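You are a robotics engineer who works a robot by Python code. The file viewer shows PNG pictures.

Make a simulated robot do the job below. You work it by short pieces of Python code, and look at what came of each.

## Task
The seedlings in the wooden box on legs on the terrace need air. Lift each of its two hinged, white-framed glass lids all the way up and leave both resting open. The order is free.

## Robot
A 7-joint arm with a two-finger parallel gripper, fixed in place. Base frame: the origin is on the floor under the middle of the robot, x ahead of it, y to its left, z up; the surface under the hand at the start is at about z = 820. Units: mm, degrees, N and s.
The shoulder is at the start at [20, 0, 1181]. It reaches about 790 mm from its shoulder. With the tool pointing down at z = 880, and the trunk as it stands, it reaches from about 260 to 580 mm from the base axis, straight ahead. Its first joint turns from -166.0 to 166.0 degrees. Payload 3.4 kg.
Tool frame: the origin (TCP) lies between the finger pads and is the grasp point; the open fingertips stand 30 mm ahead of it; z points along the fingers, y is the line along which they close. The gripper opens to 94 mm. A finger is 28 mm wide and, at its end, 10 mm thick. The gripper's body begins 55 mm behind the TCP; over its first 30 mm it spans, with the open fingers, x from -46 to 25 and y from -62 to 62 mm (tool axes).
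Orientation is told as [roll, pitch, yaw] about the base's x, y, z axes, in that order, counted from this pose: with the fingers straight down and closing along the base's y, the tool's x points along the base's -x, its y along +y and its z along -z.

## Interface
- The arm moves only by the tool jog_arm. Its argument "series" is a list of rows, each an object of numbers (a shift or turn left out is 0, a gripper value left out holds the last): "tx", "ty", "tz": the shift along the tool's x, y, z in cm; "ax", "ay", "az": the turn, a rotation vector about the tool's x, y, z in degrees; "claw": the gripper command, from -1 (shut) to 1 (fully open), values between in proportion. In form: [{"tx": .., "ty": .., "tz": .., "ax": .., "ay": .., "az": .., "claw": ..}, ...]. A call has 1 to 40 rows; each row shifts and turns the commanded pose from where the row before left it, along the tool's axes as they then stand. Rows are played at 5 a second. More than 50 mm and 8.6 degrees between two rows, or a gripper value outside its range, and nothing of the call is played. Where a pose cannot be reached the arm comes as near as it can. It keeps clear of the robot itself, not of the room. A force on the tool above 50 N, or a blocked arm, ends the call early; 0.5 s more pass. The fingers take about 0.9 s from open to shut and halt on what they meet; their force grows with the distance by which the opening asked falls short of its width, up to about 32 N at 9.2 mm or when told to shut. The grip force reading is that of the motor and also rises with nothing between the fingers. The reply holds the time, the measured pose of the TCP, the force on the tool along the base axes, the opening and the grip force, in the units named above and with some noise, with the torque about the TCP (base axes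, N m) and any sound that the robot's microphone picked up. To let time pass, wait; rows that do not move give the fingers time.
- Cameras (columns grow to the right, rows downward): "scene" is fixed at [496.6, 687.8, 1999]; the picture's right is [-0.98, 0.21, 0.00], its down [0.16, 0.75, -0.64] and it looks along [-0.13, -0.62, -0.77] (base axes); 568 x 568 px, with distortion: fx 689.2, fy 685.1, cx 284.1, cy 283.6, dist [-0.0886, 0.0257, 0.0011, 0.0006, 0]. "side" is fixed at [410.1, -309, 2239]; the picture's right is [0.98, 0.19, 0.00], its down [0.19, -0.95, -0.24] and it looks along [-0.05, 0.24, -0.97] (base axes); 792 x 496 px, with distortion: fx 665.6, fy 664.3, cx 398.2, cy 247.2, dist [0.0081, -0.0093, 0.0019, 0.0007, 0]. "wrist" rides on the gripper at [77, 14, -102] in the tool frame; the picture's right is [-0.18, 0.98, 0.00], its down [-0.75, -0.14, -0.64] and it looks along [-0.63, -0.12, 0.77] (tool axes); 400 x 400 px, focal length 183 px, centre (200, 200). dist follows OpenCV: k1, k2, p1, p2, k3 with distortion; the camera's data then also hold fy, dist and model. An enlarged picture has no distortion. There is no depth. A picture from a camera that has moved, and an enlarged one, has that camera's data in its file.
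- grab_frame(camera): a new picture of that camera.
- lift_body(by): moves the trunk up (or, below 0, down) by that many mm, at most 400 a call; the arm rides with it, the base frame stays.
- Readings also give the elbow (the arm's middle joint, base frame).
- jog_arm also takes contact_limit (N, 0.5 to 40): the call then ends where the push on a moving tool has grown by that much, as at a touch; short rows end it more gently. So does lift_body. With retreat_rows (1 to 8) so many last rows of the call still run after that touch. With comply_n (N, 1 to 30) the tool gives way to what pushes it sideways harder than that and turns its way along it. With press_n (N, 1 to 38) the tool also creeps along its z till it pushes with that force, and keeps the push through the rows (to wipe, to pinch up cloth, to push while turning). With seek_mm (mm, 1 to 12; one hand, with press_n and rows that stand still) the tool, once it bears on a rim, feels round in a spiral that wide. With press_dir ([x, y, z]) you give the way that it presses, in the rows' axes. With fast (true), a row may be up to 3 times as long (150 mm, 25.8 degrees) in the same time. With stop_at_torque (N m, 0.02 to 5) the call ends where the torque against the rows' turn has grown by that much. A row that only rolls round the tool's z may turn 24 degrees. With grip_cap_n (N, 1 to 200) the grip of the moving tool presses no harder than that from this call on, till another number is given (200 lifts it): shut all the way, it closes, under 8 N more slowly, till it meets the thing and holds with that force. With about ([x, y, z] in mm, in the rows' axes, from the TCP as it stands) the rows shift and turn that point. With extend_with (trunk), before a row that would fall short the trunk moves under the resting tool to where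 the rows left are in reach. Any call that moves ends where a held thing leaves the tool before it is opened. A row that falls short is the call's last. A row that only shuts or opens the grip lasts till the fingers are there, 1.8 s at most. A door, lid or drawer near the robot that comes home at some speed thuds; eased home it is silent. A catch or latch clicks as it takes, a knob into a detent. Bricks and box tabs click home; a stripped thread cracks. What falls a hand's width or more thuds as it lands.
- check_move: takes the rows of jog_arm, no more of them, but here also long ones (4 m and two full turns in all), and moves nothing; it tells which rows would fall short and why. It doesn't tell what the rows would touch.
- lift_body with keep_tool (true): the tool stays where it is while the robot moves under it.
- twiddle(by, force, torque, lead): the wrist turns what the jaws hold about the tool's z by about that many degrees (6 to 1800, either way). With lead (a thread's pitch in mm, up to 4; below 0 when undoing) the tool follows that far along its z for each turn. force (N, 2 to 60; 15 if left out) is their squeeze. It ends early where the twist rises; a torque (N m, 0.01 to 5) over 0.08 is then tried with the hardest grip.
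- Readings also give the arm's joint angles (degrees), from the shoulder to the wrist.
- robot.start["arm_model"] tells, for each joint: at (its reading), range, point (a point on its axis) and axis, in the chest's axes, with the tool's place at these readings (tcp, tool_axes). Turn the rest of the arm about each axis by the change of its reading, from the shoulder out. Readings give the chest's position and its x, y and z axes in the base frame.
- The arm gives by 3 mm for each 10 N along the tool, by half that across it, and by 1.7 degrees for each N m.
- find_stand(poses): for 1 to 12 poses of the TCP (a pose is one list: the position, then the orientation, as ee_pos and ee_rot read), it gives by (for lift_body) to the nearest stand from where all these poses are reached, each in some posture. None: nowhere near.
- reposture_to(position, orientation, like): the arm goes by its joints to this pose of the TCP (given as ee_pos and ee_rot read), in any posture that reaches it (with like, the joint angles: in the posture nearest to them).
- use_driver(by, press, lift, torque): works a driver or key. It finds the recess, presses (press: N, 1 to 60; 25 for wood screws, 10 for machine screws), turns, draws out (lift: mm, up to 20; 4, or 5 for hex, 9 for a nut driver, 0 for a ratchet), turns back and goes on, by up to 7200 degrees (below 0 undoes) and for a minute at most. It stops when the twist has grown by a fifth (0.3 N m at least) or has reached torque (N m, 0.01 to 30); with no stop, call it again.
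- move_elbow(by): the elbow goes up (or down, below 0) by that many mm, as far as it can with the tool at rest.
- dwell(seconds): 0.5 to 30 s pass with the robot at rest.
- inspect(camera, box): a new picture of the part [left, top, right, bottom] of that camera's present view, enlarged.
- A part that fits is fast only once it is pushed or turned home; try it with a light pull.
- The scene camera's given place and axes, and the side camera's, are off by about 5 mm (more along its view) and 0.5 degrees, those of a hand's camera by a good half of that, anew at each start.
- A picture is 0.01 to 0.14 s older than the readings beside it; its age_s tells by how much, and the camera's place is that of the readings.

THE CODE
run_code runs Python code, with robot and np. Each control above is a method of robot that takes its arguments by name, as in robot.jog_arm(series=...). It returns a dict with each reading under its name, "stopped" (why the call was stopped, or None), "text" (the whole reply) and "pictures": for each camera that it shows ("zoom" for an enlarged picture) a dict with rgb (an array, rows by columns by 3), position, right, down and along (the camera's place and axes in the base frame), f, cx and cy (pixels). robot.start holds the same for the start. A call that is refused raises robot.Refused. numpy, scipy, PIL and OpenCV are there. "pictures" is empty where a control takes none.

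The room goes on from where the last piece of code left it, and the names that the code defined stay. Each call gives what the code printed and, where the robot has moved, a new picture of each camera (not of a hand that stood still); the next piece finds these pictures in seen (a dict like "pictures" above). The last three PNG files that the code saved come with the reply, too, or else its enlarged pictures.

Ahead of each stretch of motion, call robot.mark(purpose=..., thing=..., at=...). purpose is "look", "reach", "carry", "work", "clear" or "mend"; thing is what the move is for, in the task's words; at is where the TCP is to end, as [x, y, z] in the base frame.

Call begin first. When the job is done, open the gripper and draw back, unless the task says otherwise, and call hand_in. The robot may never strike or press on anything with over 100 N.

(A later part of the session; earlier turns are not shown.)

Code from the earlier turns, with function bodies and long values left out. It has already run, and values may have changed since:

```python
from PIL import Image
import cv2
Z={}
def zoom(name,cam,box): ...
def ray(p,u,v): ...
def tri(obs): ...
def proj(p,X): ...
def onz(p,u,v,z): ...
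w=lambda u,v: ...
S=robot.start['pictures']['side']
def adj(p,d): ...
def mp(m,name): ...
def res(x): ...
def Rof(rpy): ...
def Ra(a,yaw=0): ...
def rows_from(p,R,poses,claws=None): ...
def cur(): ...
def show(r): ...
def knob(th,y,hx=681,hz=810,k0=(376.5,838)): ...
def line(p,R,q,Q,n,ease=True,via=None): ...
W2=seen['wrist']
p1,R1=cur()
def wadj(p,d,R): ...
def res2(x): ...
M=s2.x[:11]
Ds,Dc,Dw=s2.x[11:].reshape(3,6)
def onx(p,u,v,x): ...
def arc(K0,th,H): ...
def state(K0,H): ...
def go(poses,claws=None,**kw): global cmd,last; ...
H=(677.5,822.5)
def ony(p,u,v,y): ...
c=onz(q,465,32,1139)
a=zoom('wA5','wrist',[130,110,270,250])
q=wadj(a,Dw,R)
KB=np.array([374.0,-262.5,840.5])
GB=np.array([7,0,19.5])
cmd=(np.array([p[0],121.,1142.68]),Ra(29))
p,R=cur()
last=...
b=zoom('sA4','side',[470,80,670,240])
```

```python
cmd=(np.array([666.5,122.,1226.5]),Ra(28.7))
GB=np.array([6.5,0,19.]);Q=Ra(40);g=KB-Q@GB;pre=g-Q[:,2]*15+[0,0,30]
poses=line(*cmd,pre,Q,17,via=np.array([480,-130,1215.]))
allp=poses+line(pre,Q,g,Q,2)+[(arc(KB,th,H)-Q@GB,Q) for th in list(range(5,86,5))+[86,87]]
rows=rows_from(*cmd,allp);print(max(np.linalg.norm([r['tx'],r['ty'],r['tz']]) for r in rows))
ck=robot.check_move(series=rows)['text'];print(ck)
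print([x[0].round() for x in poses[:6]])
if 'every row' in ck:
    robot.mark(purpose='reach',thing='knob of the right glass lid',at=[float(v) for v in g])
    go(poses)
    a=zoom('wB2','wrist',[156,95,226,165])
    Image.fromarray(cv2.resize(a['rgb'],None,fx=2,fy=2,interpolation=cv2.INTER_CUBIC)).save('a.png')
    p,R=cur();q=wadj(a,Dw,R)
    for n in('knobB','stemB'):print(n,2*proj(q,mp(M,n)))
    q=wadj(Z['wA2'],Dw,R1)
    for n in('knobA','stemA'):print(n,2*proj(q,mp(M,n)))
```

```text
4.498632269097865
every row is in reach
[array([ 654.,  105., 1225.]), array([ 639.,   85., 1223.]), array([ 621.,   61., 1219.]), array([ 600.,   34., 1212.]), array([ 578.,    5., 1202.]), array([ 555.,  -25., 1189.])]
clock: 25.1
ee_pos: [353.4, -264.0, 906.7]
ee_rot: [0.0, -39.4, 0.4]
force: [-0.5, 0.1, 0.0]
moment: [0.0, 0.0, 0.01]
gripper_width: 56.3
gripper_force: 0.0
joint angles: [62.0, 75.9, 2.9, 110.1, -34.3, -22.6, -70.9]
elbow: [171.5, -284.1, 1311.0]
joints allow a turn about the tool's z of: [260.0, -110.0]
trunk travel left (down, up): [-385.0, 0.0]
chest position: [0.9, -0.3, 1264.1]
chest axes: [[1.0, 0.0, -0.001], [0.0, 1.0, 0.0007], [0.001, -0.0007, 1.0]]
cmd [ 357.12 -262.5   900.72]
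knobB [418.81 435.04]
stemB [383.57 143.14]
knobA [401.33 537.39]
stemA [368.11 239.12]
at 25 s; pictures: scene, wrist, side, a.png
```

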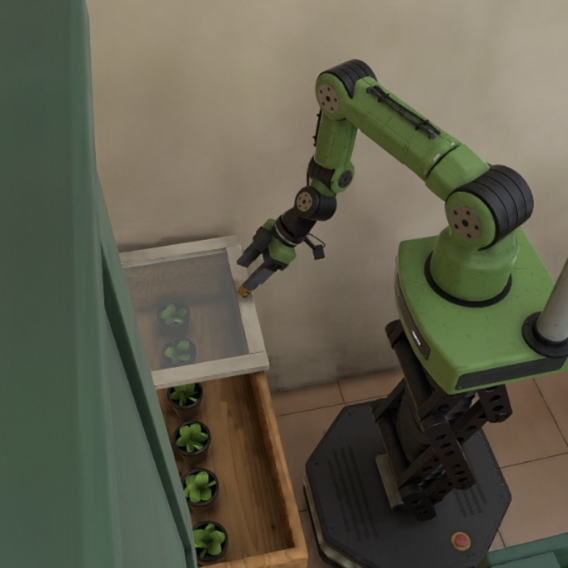

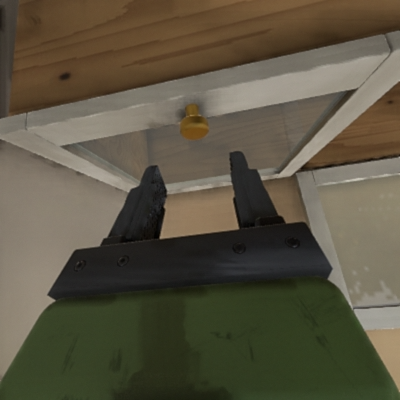

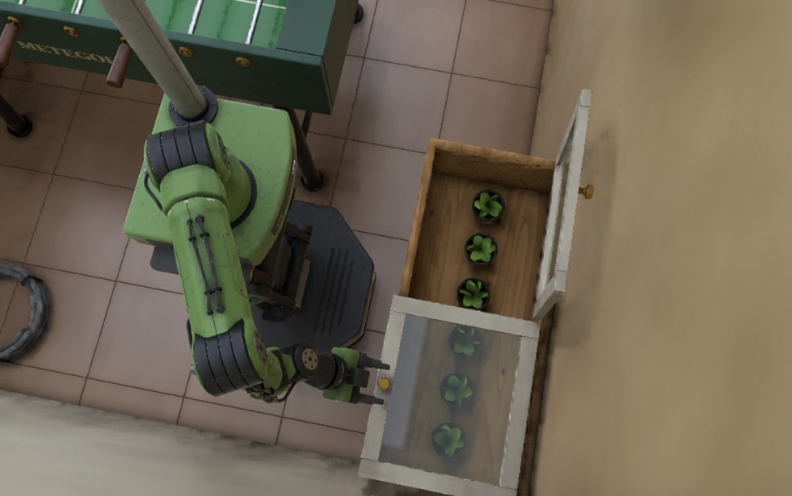

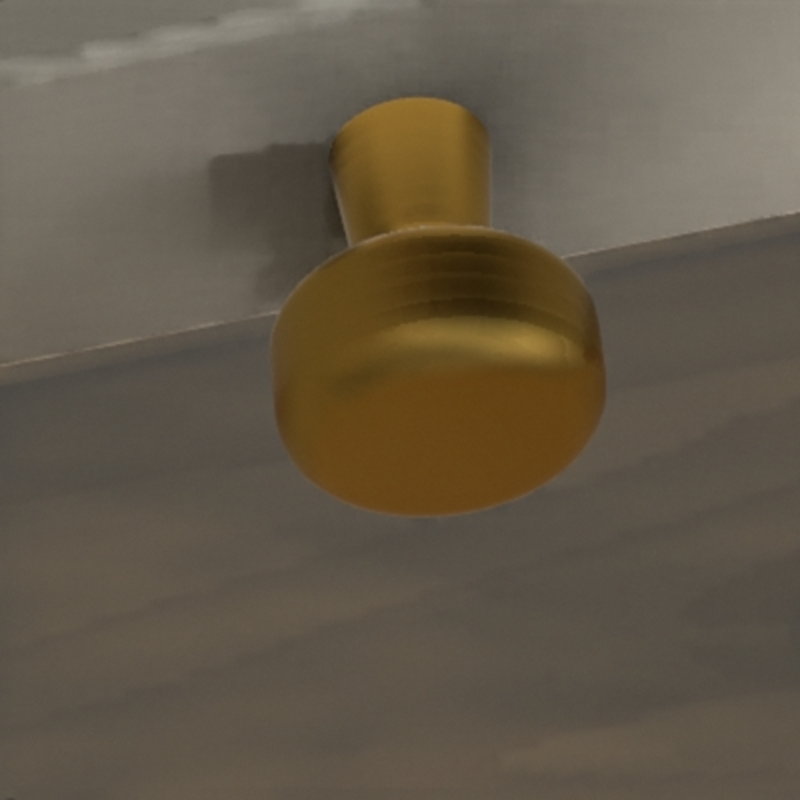

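```python
cmd=cur();KB=np.array([374.,-260.6,840.8]);Q=Ra(40);g=KB-Q@GB
poses=line(*cmd,g,Q,4);poses.append(poses[-1])
go(poses,claws=[.15,.1,.05,0,-1])
p,R=cur();print('knob in tool',R.T@(KB-p))
a=zoom('wB3','wrist',[130,110,270,250])
Image.fromarray(cv2.resize(a['rgb'],None,fx=2,fy=2,interpolation=cv2.INTER_CUBIC)).save('a.png')
b=zoom('cB3','scene',[204,250,284,330]);Image.fromarray(b['rgb']).save('b.png')
```

```text
clock: 27.3
ee_pos: [368.9, -261.4, 858.9]
ee_rot: [0.0, -40.3, 0.0]
force: [0.1, -1.2, -0.2]
moment: [-0.08, -0.02, -0.01]
gripper_width: 25.5
gripper_force: 31.4
joint angles: [60.4, 84.7, 3.7, 101.3, -33.8, -23.9, -69.7]
elbow: [181.8, -278.8, 1260.9]
joints allow a turn about the tool's z of: [280.0, -130.0]
trunk travel left (down, up): [-385.0, 0.0]
chest position: [1.1, -0.6, 1264.1]
chest axes: [[1.0, 0.0, -0.0012], [0.0, 1.0, 0.0009], [0.0012, -0.0009, 1.0]]
cmd [ 366.77 -260.6   859.53]
knob in tool [ 7.82  0.8  17.1 ]
at 27 s; pictures: scene, wrist, side, a.png, b.png
```

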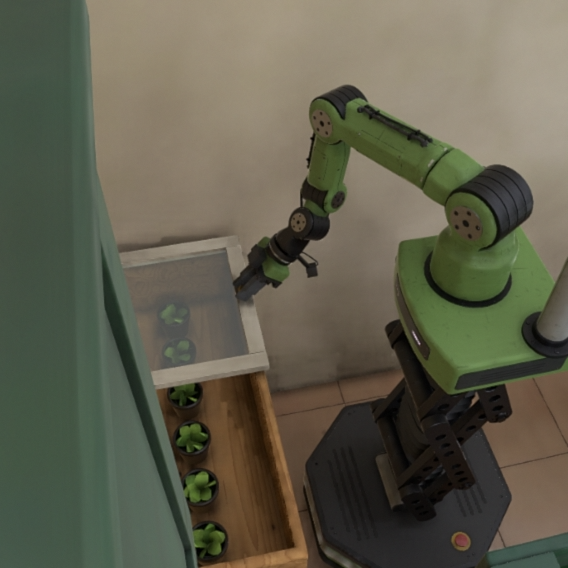

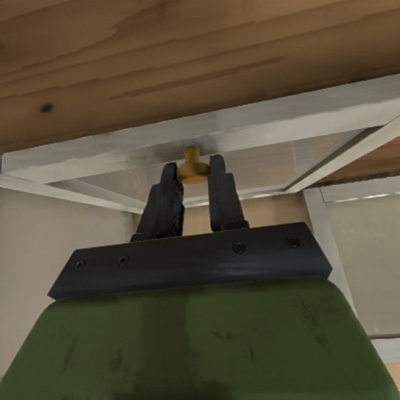

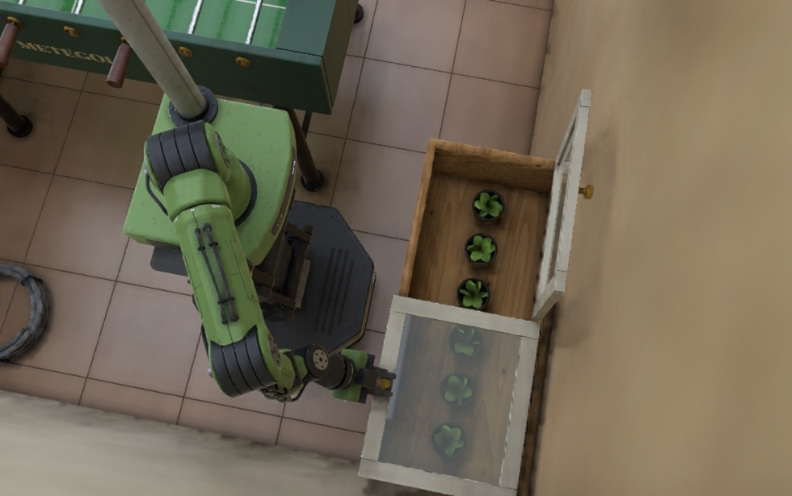

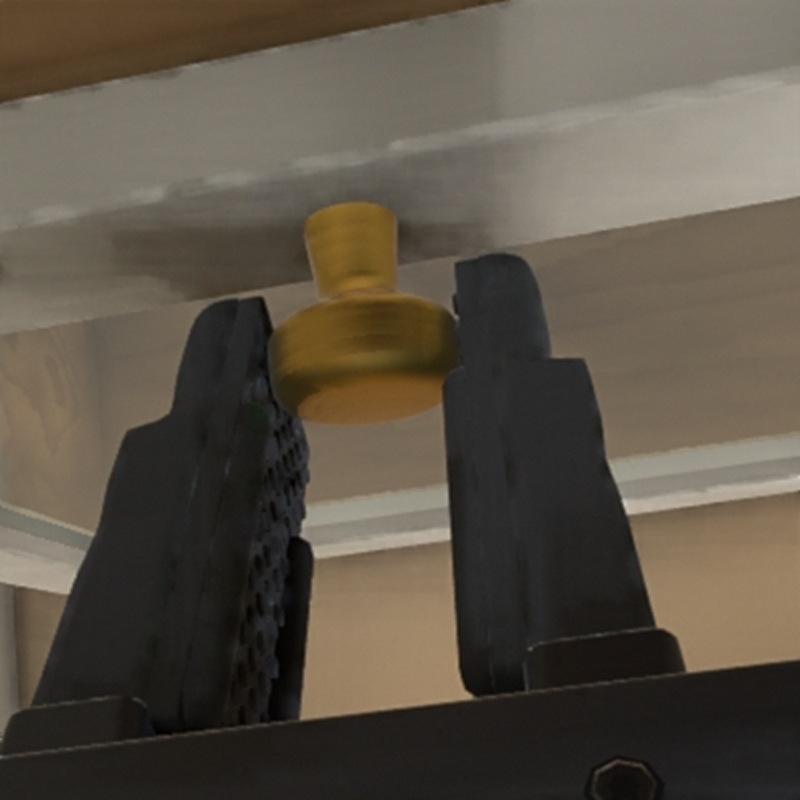

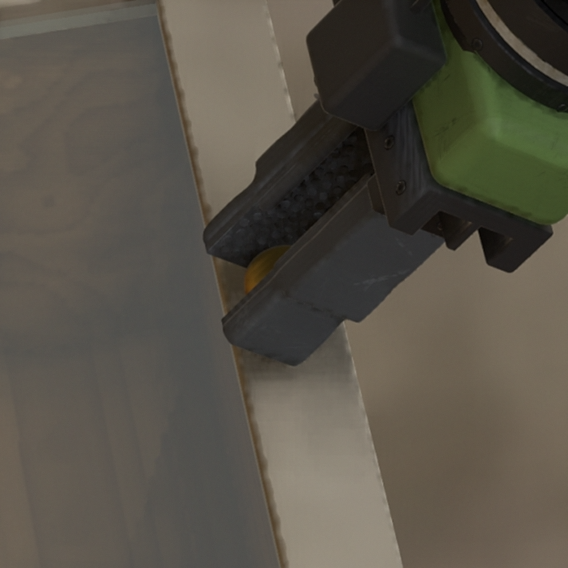

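```python
cmd=cur();G=np.array([7.8,0,17.1]);H=(678.5,822.);KB0=cmd[0]+cmd[1]@G;KB0[1]=-261.6
Q=Ra(40.3)
poses=[(arc(KB0,th,H)-Q@G,Q) for th in(1,3,6,9.5,13,17,21,25,29,33,37,41,45,49,53,57,61,65,69,73,76,78.5,80)]
tail=[(arc(KB0,th,H)-Q@G,Q) for th in(81,82,83,84,85,86,87)]
ck=robot.check_move(series=rows_from(*cmd,poses+tail))['text'];print(ck)
robot.mark(purpose='work',thing='right glass lid',at=[float(v) for v in arc(KB0,85,H)-Q@G])
go(poses);state(KB0,H)
a=zoom('wB4','wrist',[130,110,270,250])
Image.fromarray(cv2.resize(a['rgb'],None,fx=2,fy=2,interpolation=cv2.INTER_CUBIC)).save('a.png')
b=zoom('sB4','side',[460,330,600,430]);Image.fromarray(b['rgb']).save('b.png')
```

```text
every row is in reach
clock: 32.3
ee_pos: [634.0, -261.7, 1145.2]
ee_rot: [0.4, -39.6, -0.3]
force: [-4.8, -1.7, -9.4]
moment: [0.09, 0.26, 0.05]
gripper_width: 25.5
gripper_force: 32.6
joint angles: [34.8, 63.5, 12.7, 52.6, -10.2, 29.7, -24.5]
elbow: [273.2, -164.8, 1378.3]
joints allow a turn about the tool's z of: [270.0, -210.0]
trunk travel left (down, up): [-385.0, 0.0]
chest position: [2.1, -0.5, 1264.2]
chest axes: [[1.0, 0.0, -0.002], [0.0, 1.0, 0.0007], [0.002, -0.0007, 1.0]]
cmd [ 639.04 -261.6  1143.22]
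knob [ 638.89 -261.61 1127.05] theta 79.1 dr 2.5 Frad -8.7 Ftan -6.0
at 32 s; pictures: scene, wrist, side, a.png, b.png
```

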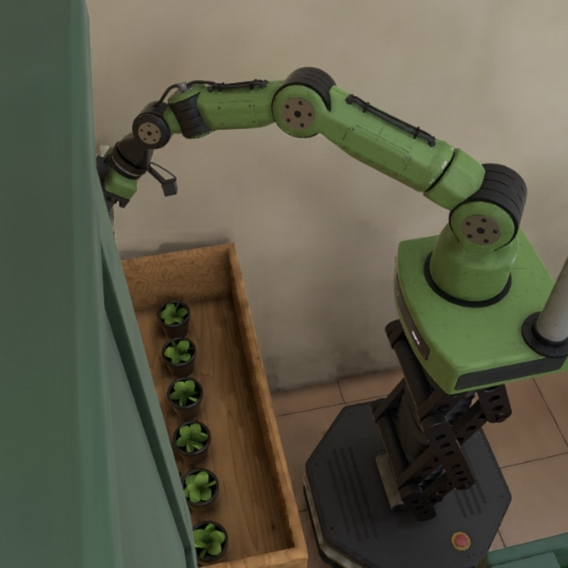

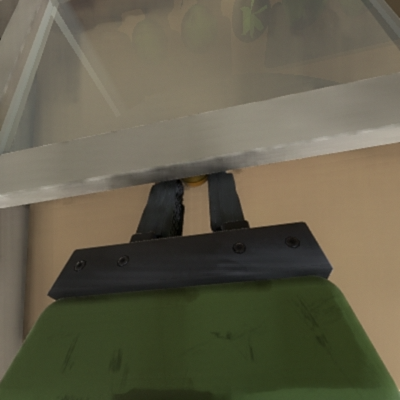

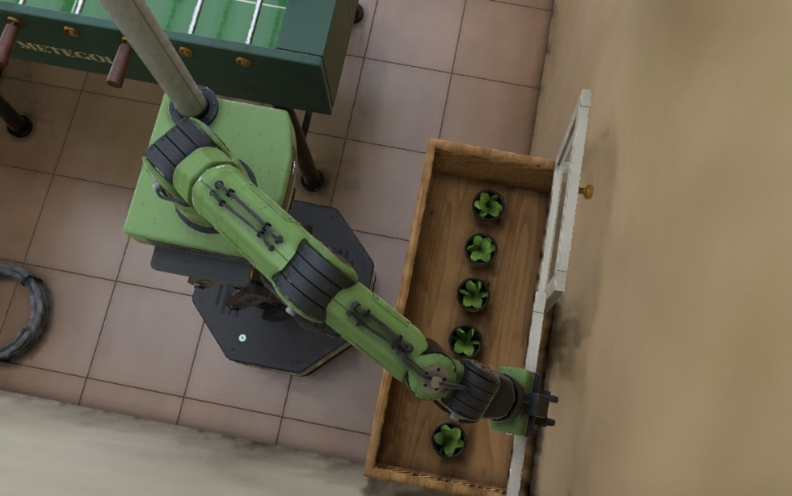

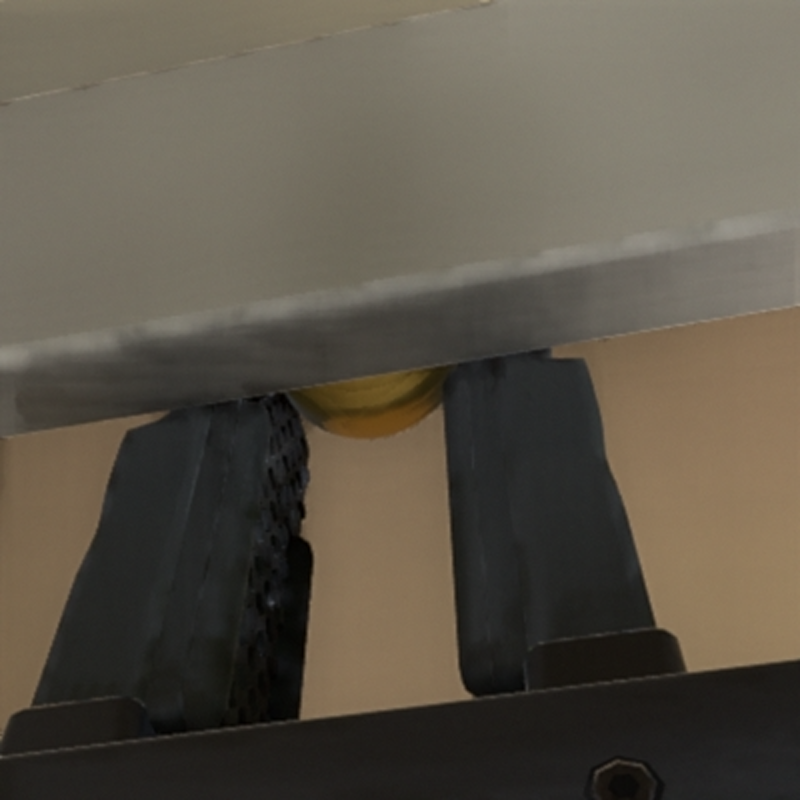

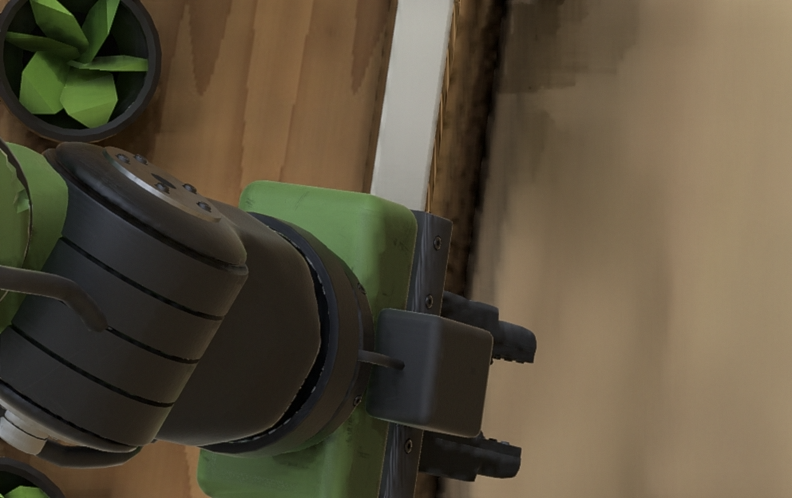

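```python
tail=[(arc(KB0,th,H)-Q@G-[0,0,dz],Q) for th,dz in((81,.6),(82,1.2),(83,1.7),(84,2),(85,2),(85.8,2),(86.5,2),(87.1,2))]
go(tail,contact_limit=14);state(KB0,H)
b=zoom('sM5','side',[500,255,600,335]);Image.fromarray(b['rgb']).save('b.png')
a=zoom('wB5','wrist',[130,110,270,250])
Image.fromarray(cv2.resize(a['rgb'],None,fx=2,fy=2,interpolation=cv2.INTER_CUBIC)).save('a.png')
```

```text
clock: 34.5
ee_pos: [662.8, -261.8, 1146.5]
ee_rot: [0.2, -39.0, -0.2]
force: [-3.9, -0.7, -7.1]
moment: [-0.01, 0.34, -0.02]
gripper_width: 25.5
gripper_force: 32.0
joint angles: [31.4, 72.0, 13.3, 32.5, -8.7, 41.3, -23.3]
elbow: [294.3, -158.4, 1333.7]
joints allow a turn about the tool's z of: [240.0, -170.0]
trunk travel left (down, up): [-385.0, 0.0]
chest position: [2.3, -0.6, 1264.3]
chest axes: [[1.0, 0.0001, -0.002], [-0.0001, 1.0, 0.0008], [0.002, -0.0008, 1.0]]
stopped in row 8: the force on the tool changed by as much as was asked; the commanded pose now lies on the row's line, as far along as the tool got
cmd [ 676.77 -261.6  1143.14]
knob [ 667.5  -261.76 1128.3 ] theta 84.4 dr 1.4 Frad -7.0 Ftan -4.2
at 34 s; pictures: scene, wrist, side, b.png, a.png
```

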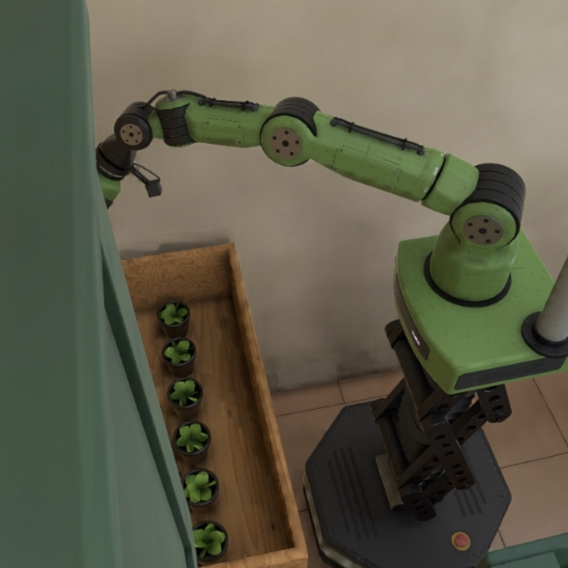

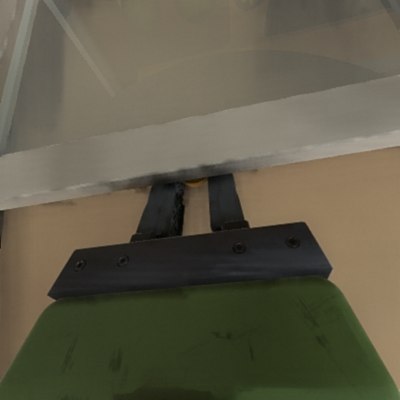

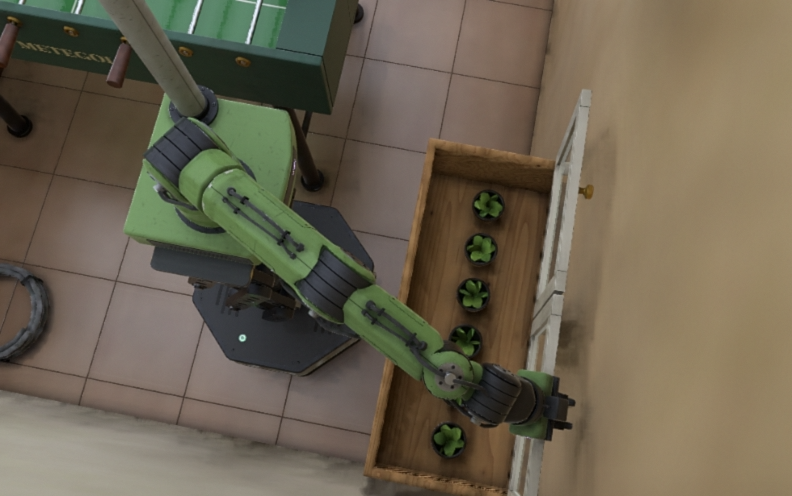

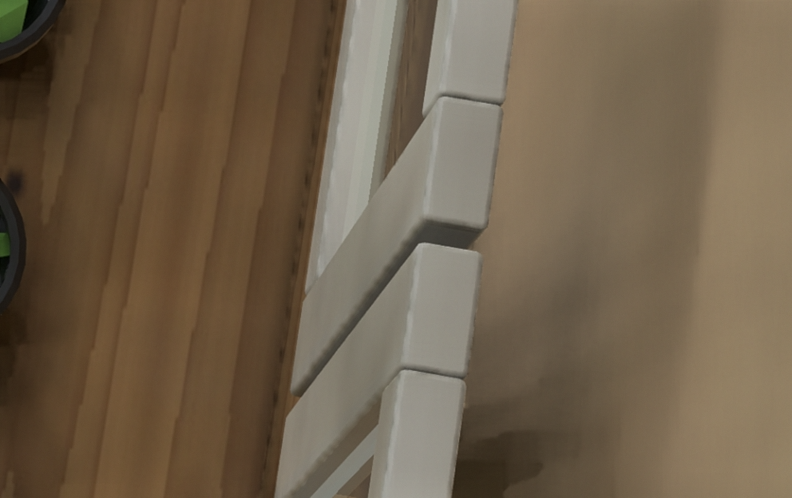

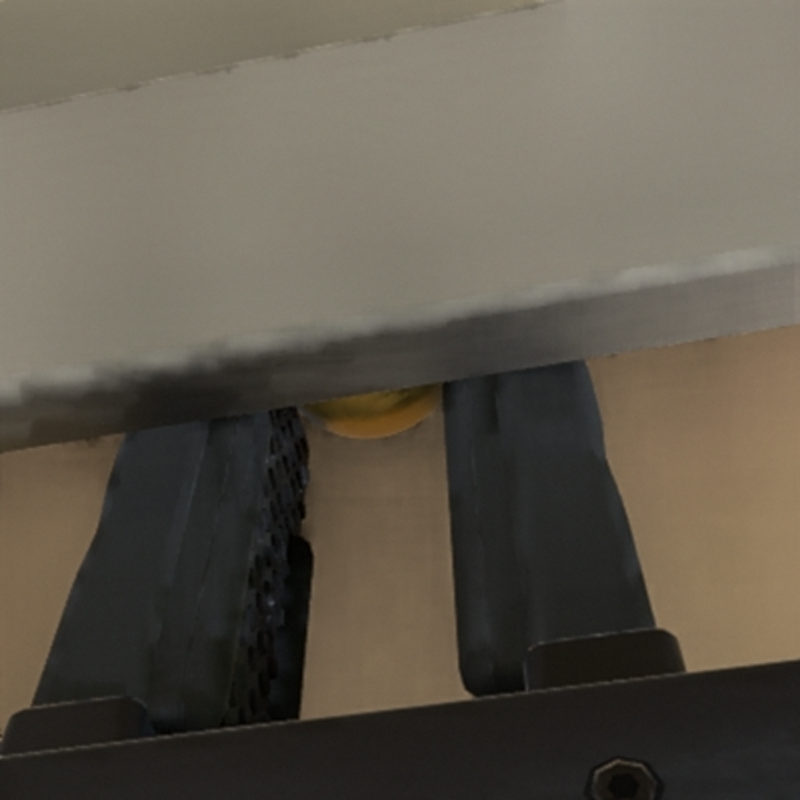

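```python
p,R=cur();cmd=(p,Ra(40.0));Q=cmd[1]
way=[(0,0,0),(-2,0,10),(-7,0,30),(-18,2,55),(-42,8,73),(-78,18,82),(-115,30,85),(-145,40,85),(-160,45,85)]
poses=[(p+np.array(d,float),Q) for d in way]
robot.mark(purpose='clear',thing='knob of the right glass lid',at=[float(v) for v in poses[-1][0]])
go(poses,claws=[0.2,.35,.5,.65,.8,1,1,1,1])
b=zoom('sM6','side',[500,255,600,335]);Image.fromarray(b['rgb']).save('b.png')
```

```text
clock: 38.2
ee_pos: [503.9, -215.0, 1227.7]
ee_rot: [-0.5, -40.4, -0.2]
force: [0.6, 0.0, 0.0]
moment: [-0.01, -0.02, 0.03]
gripper_width: 93.8
gripper_force: 0.1
joint angles: [41.9, 31.2, 10.6, 100.2, -16.1, 13.5, -25.3]
elbow: [168.3, -125.5, 1520.9]
joints allow a turn about the tool's z of: [210.0, -150.0]
trunk travel left (down, up): [-385.0, 0.0]
chest position: [2.1, -0.2, 1264.2]
chest axes: [[1.0, 0.0, -0.0014], [0.0, 1.0, 0.0001], [0.0014, -0.0001, 1.0]]
cmd [ 502.8 -216.8 1231.5]
at 38 s; pictures: scene, wrist, side, b.png
```

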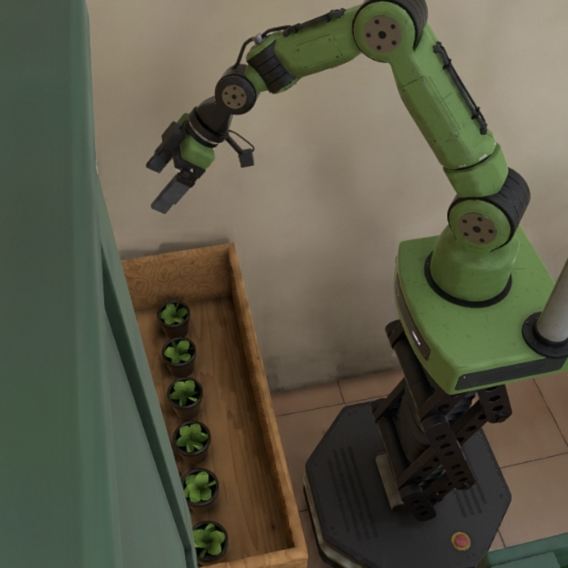

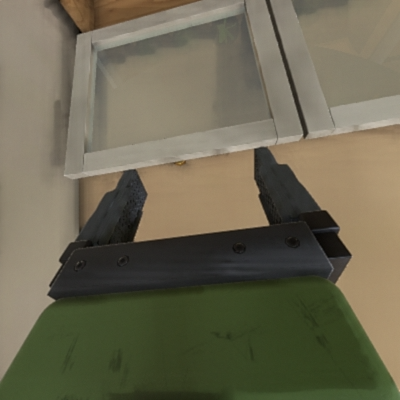

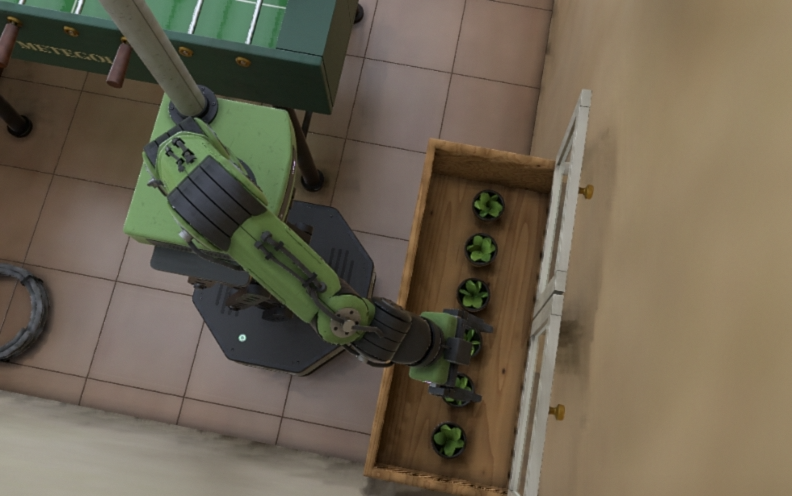

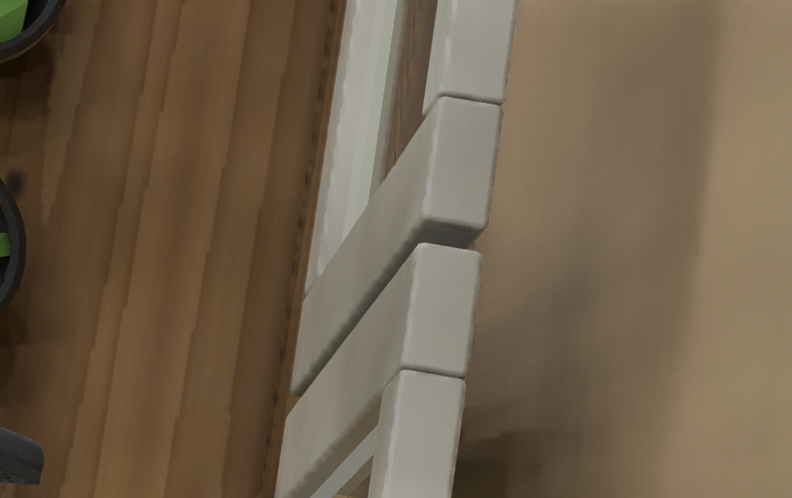

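Request:
hand_in()

```text
Handed in.
```

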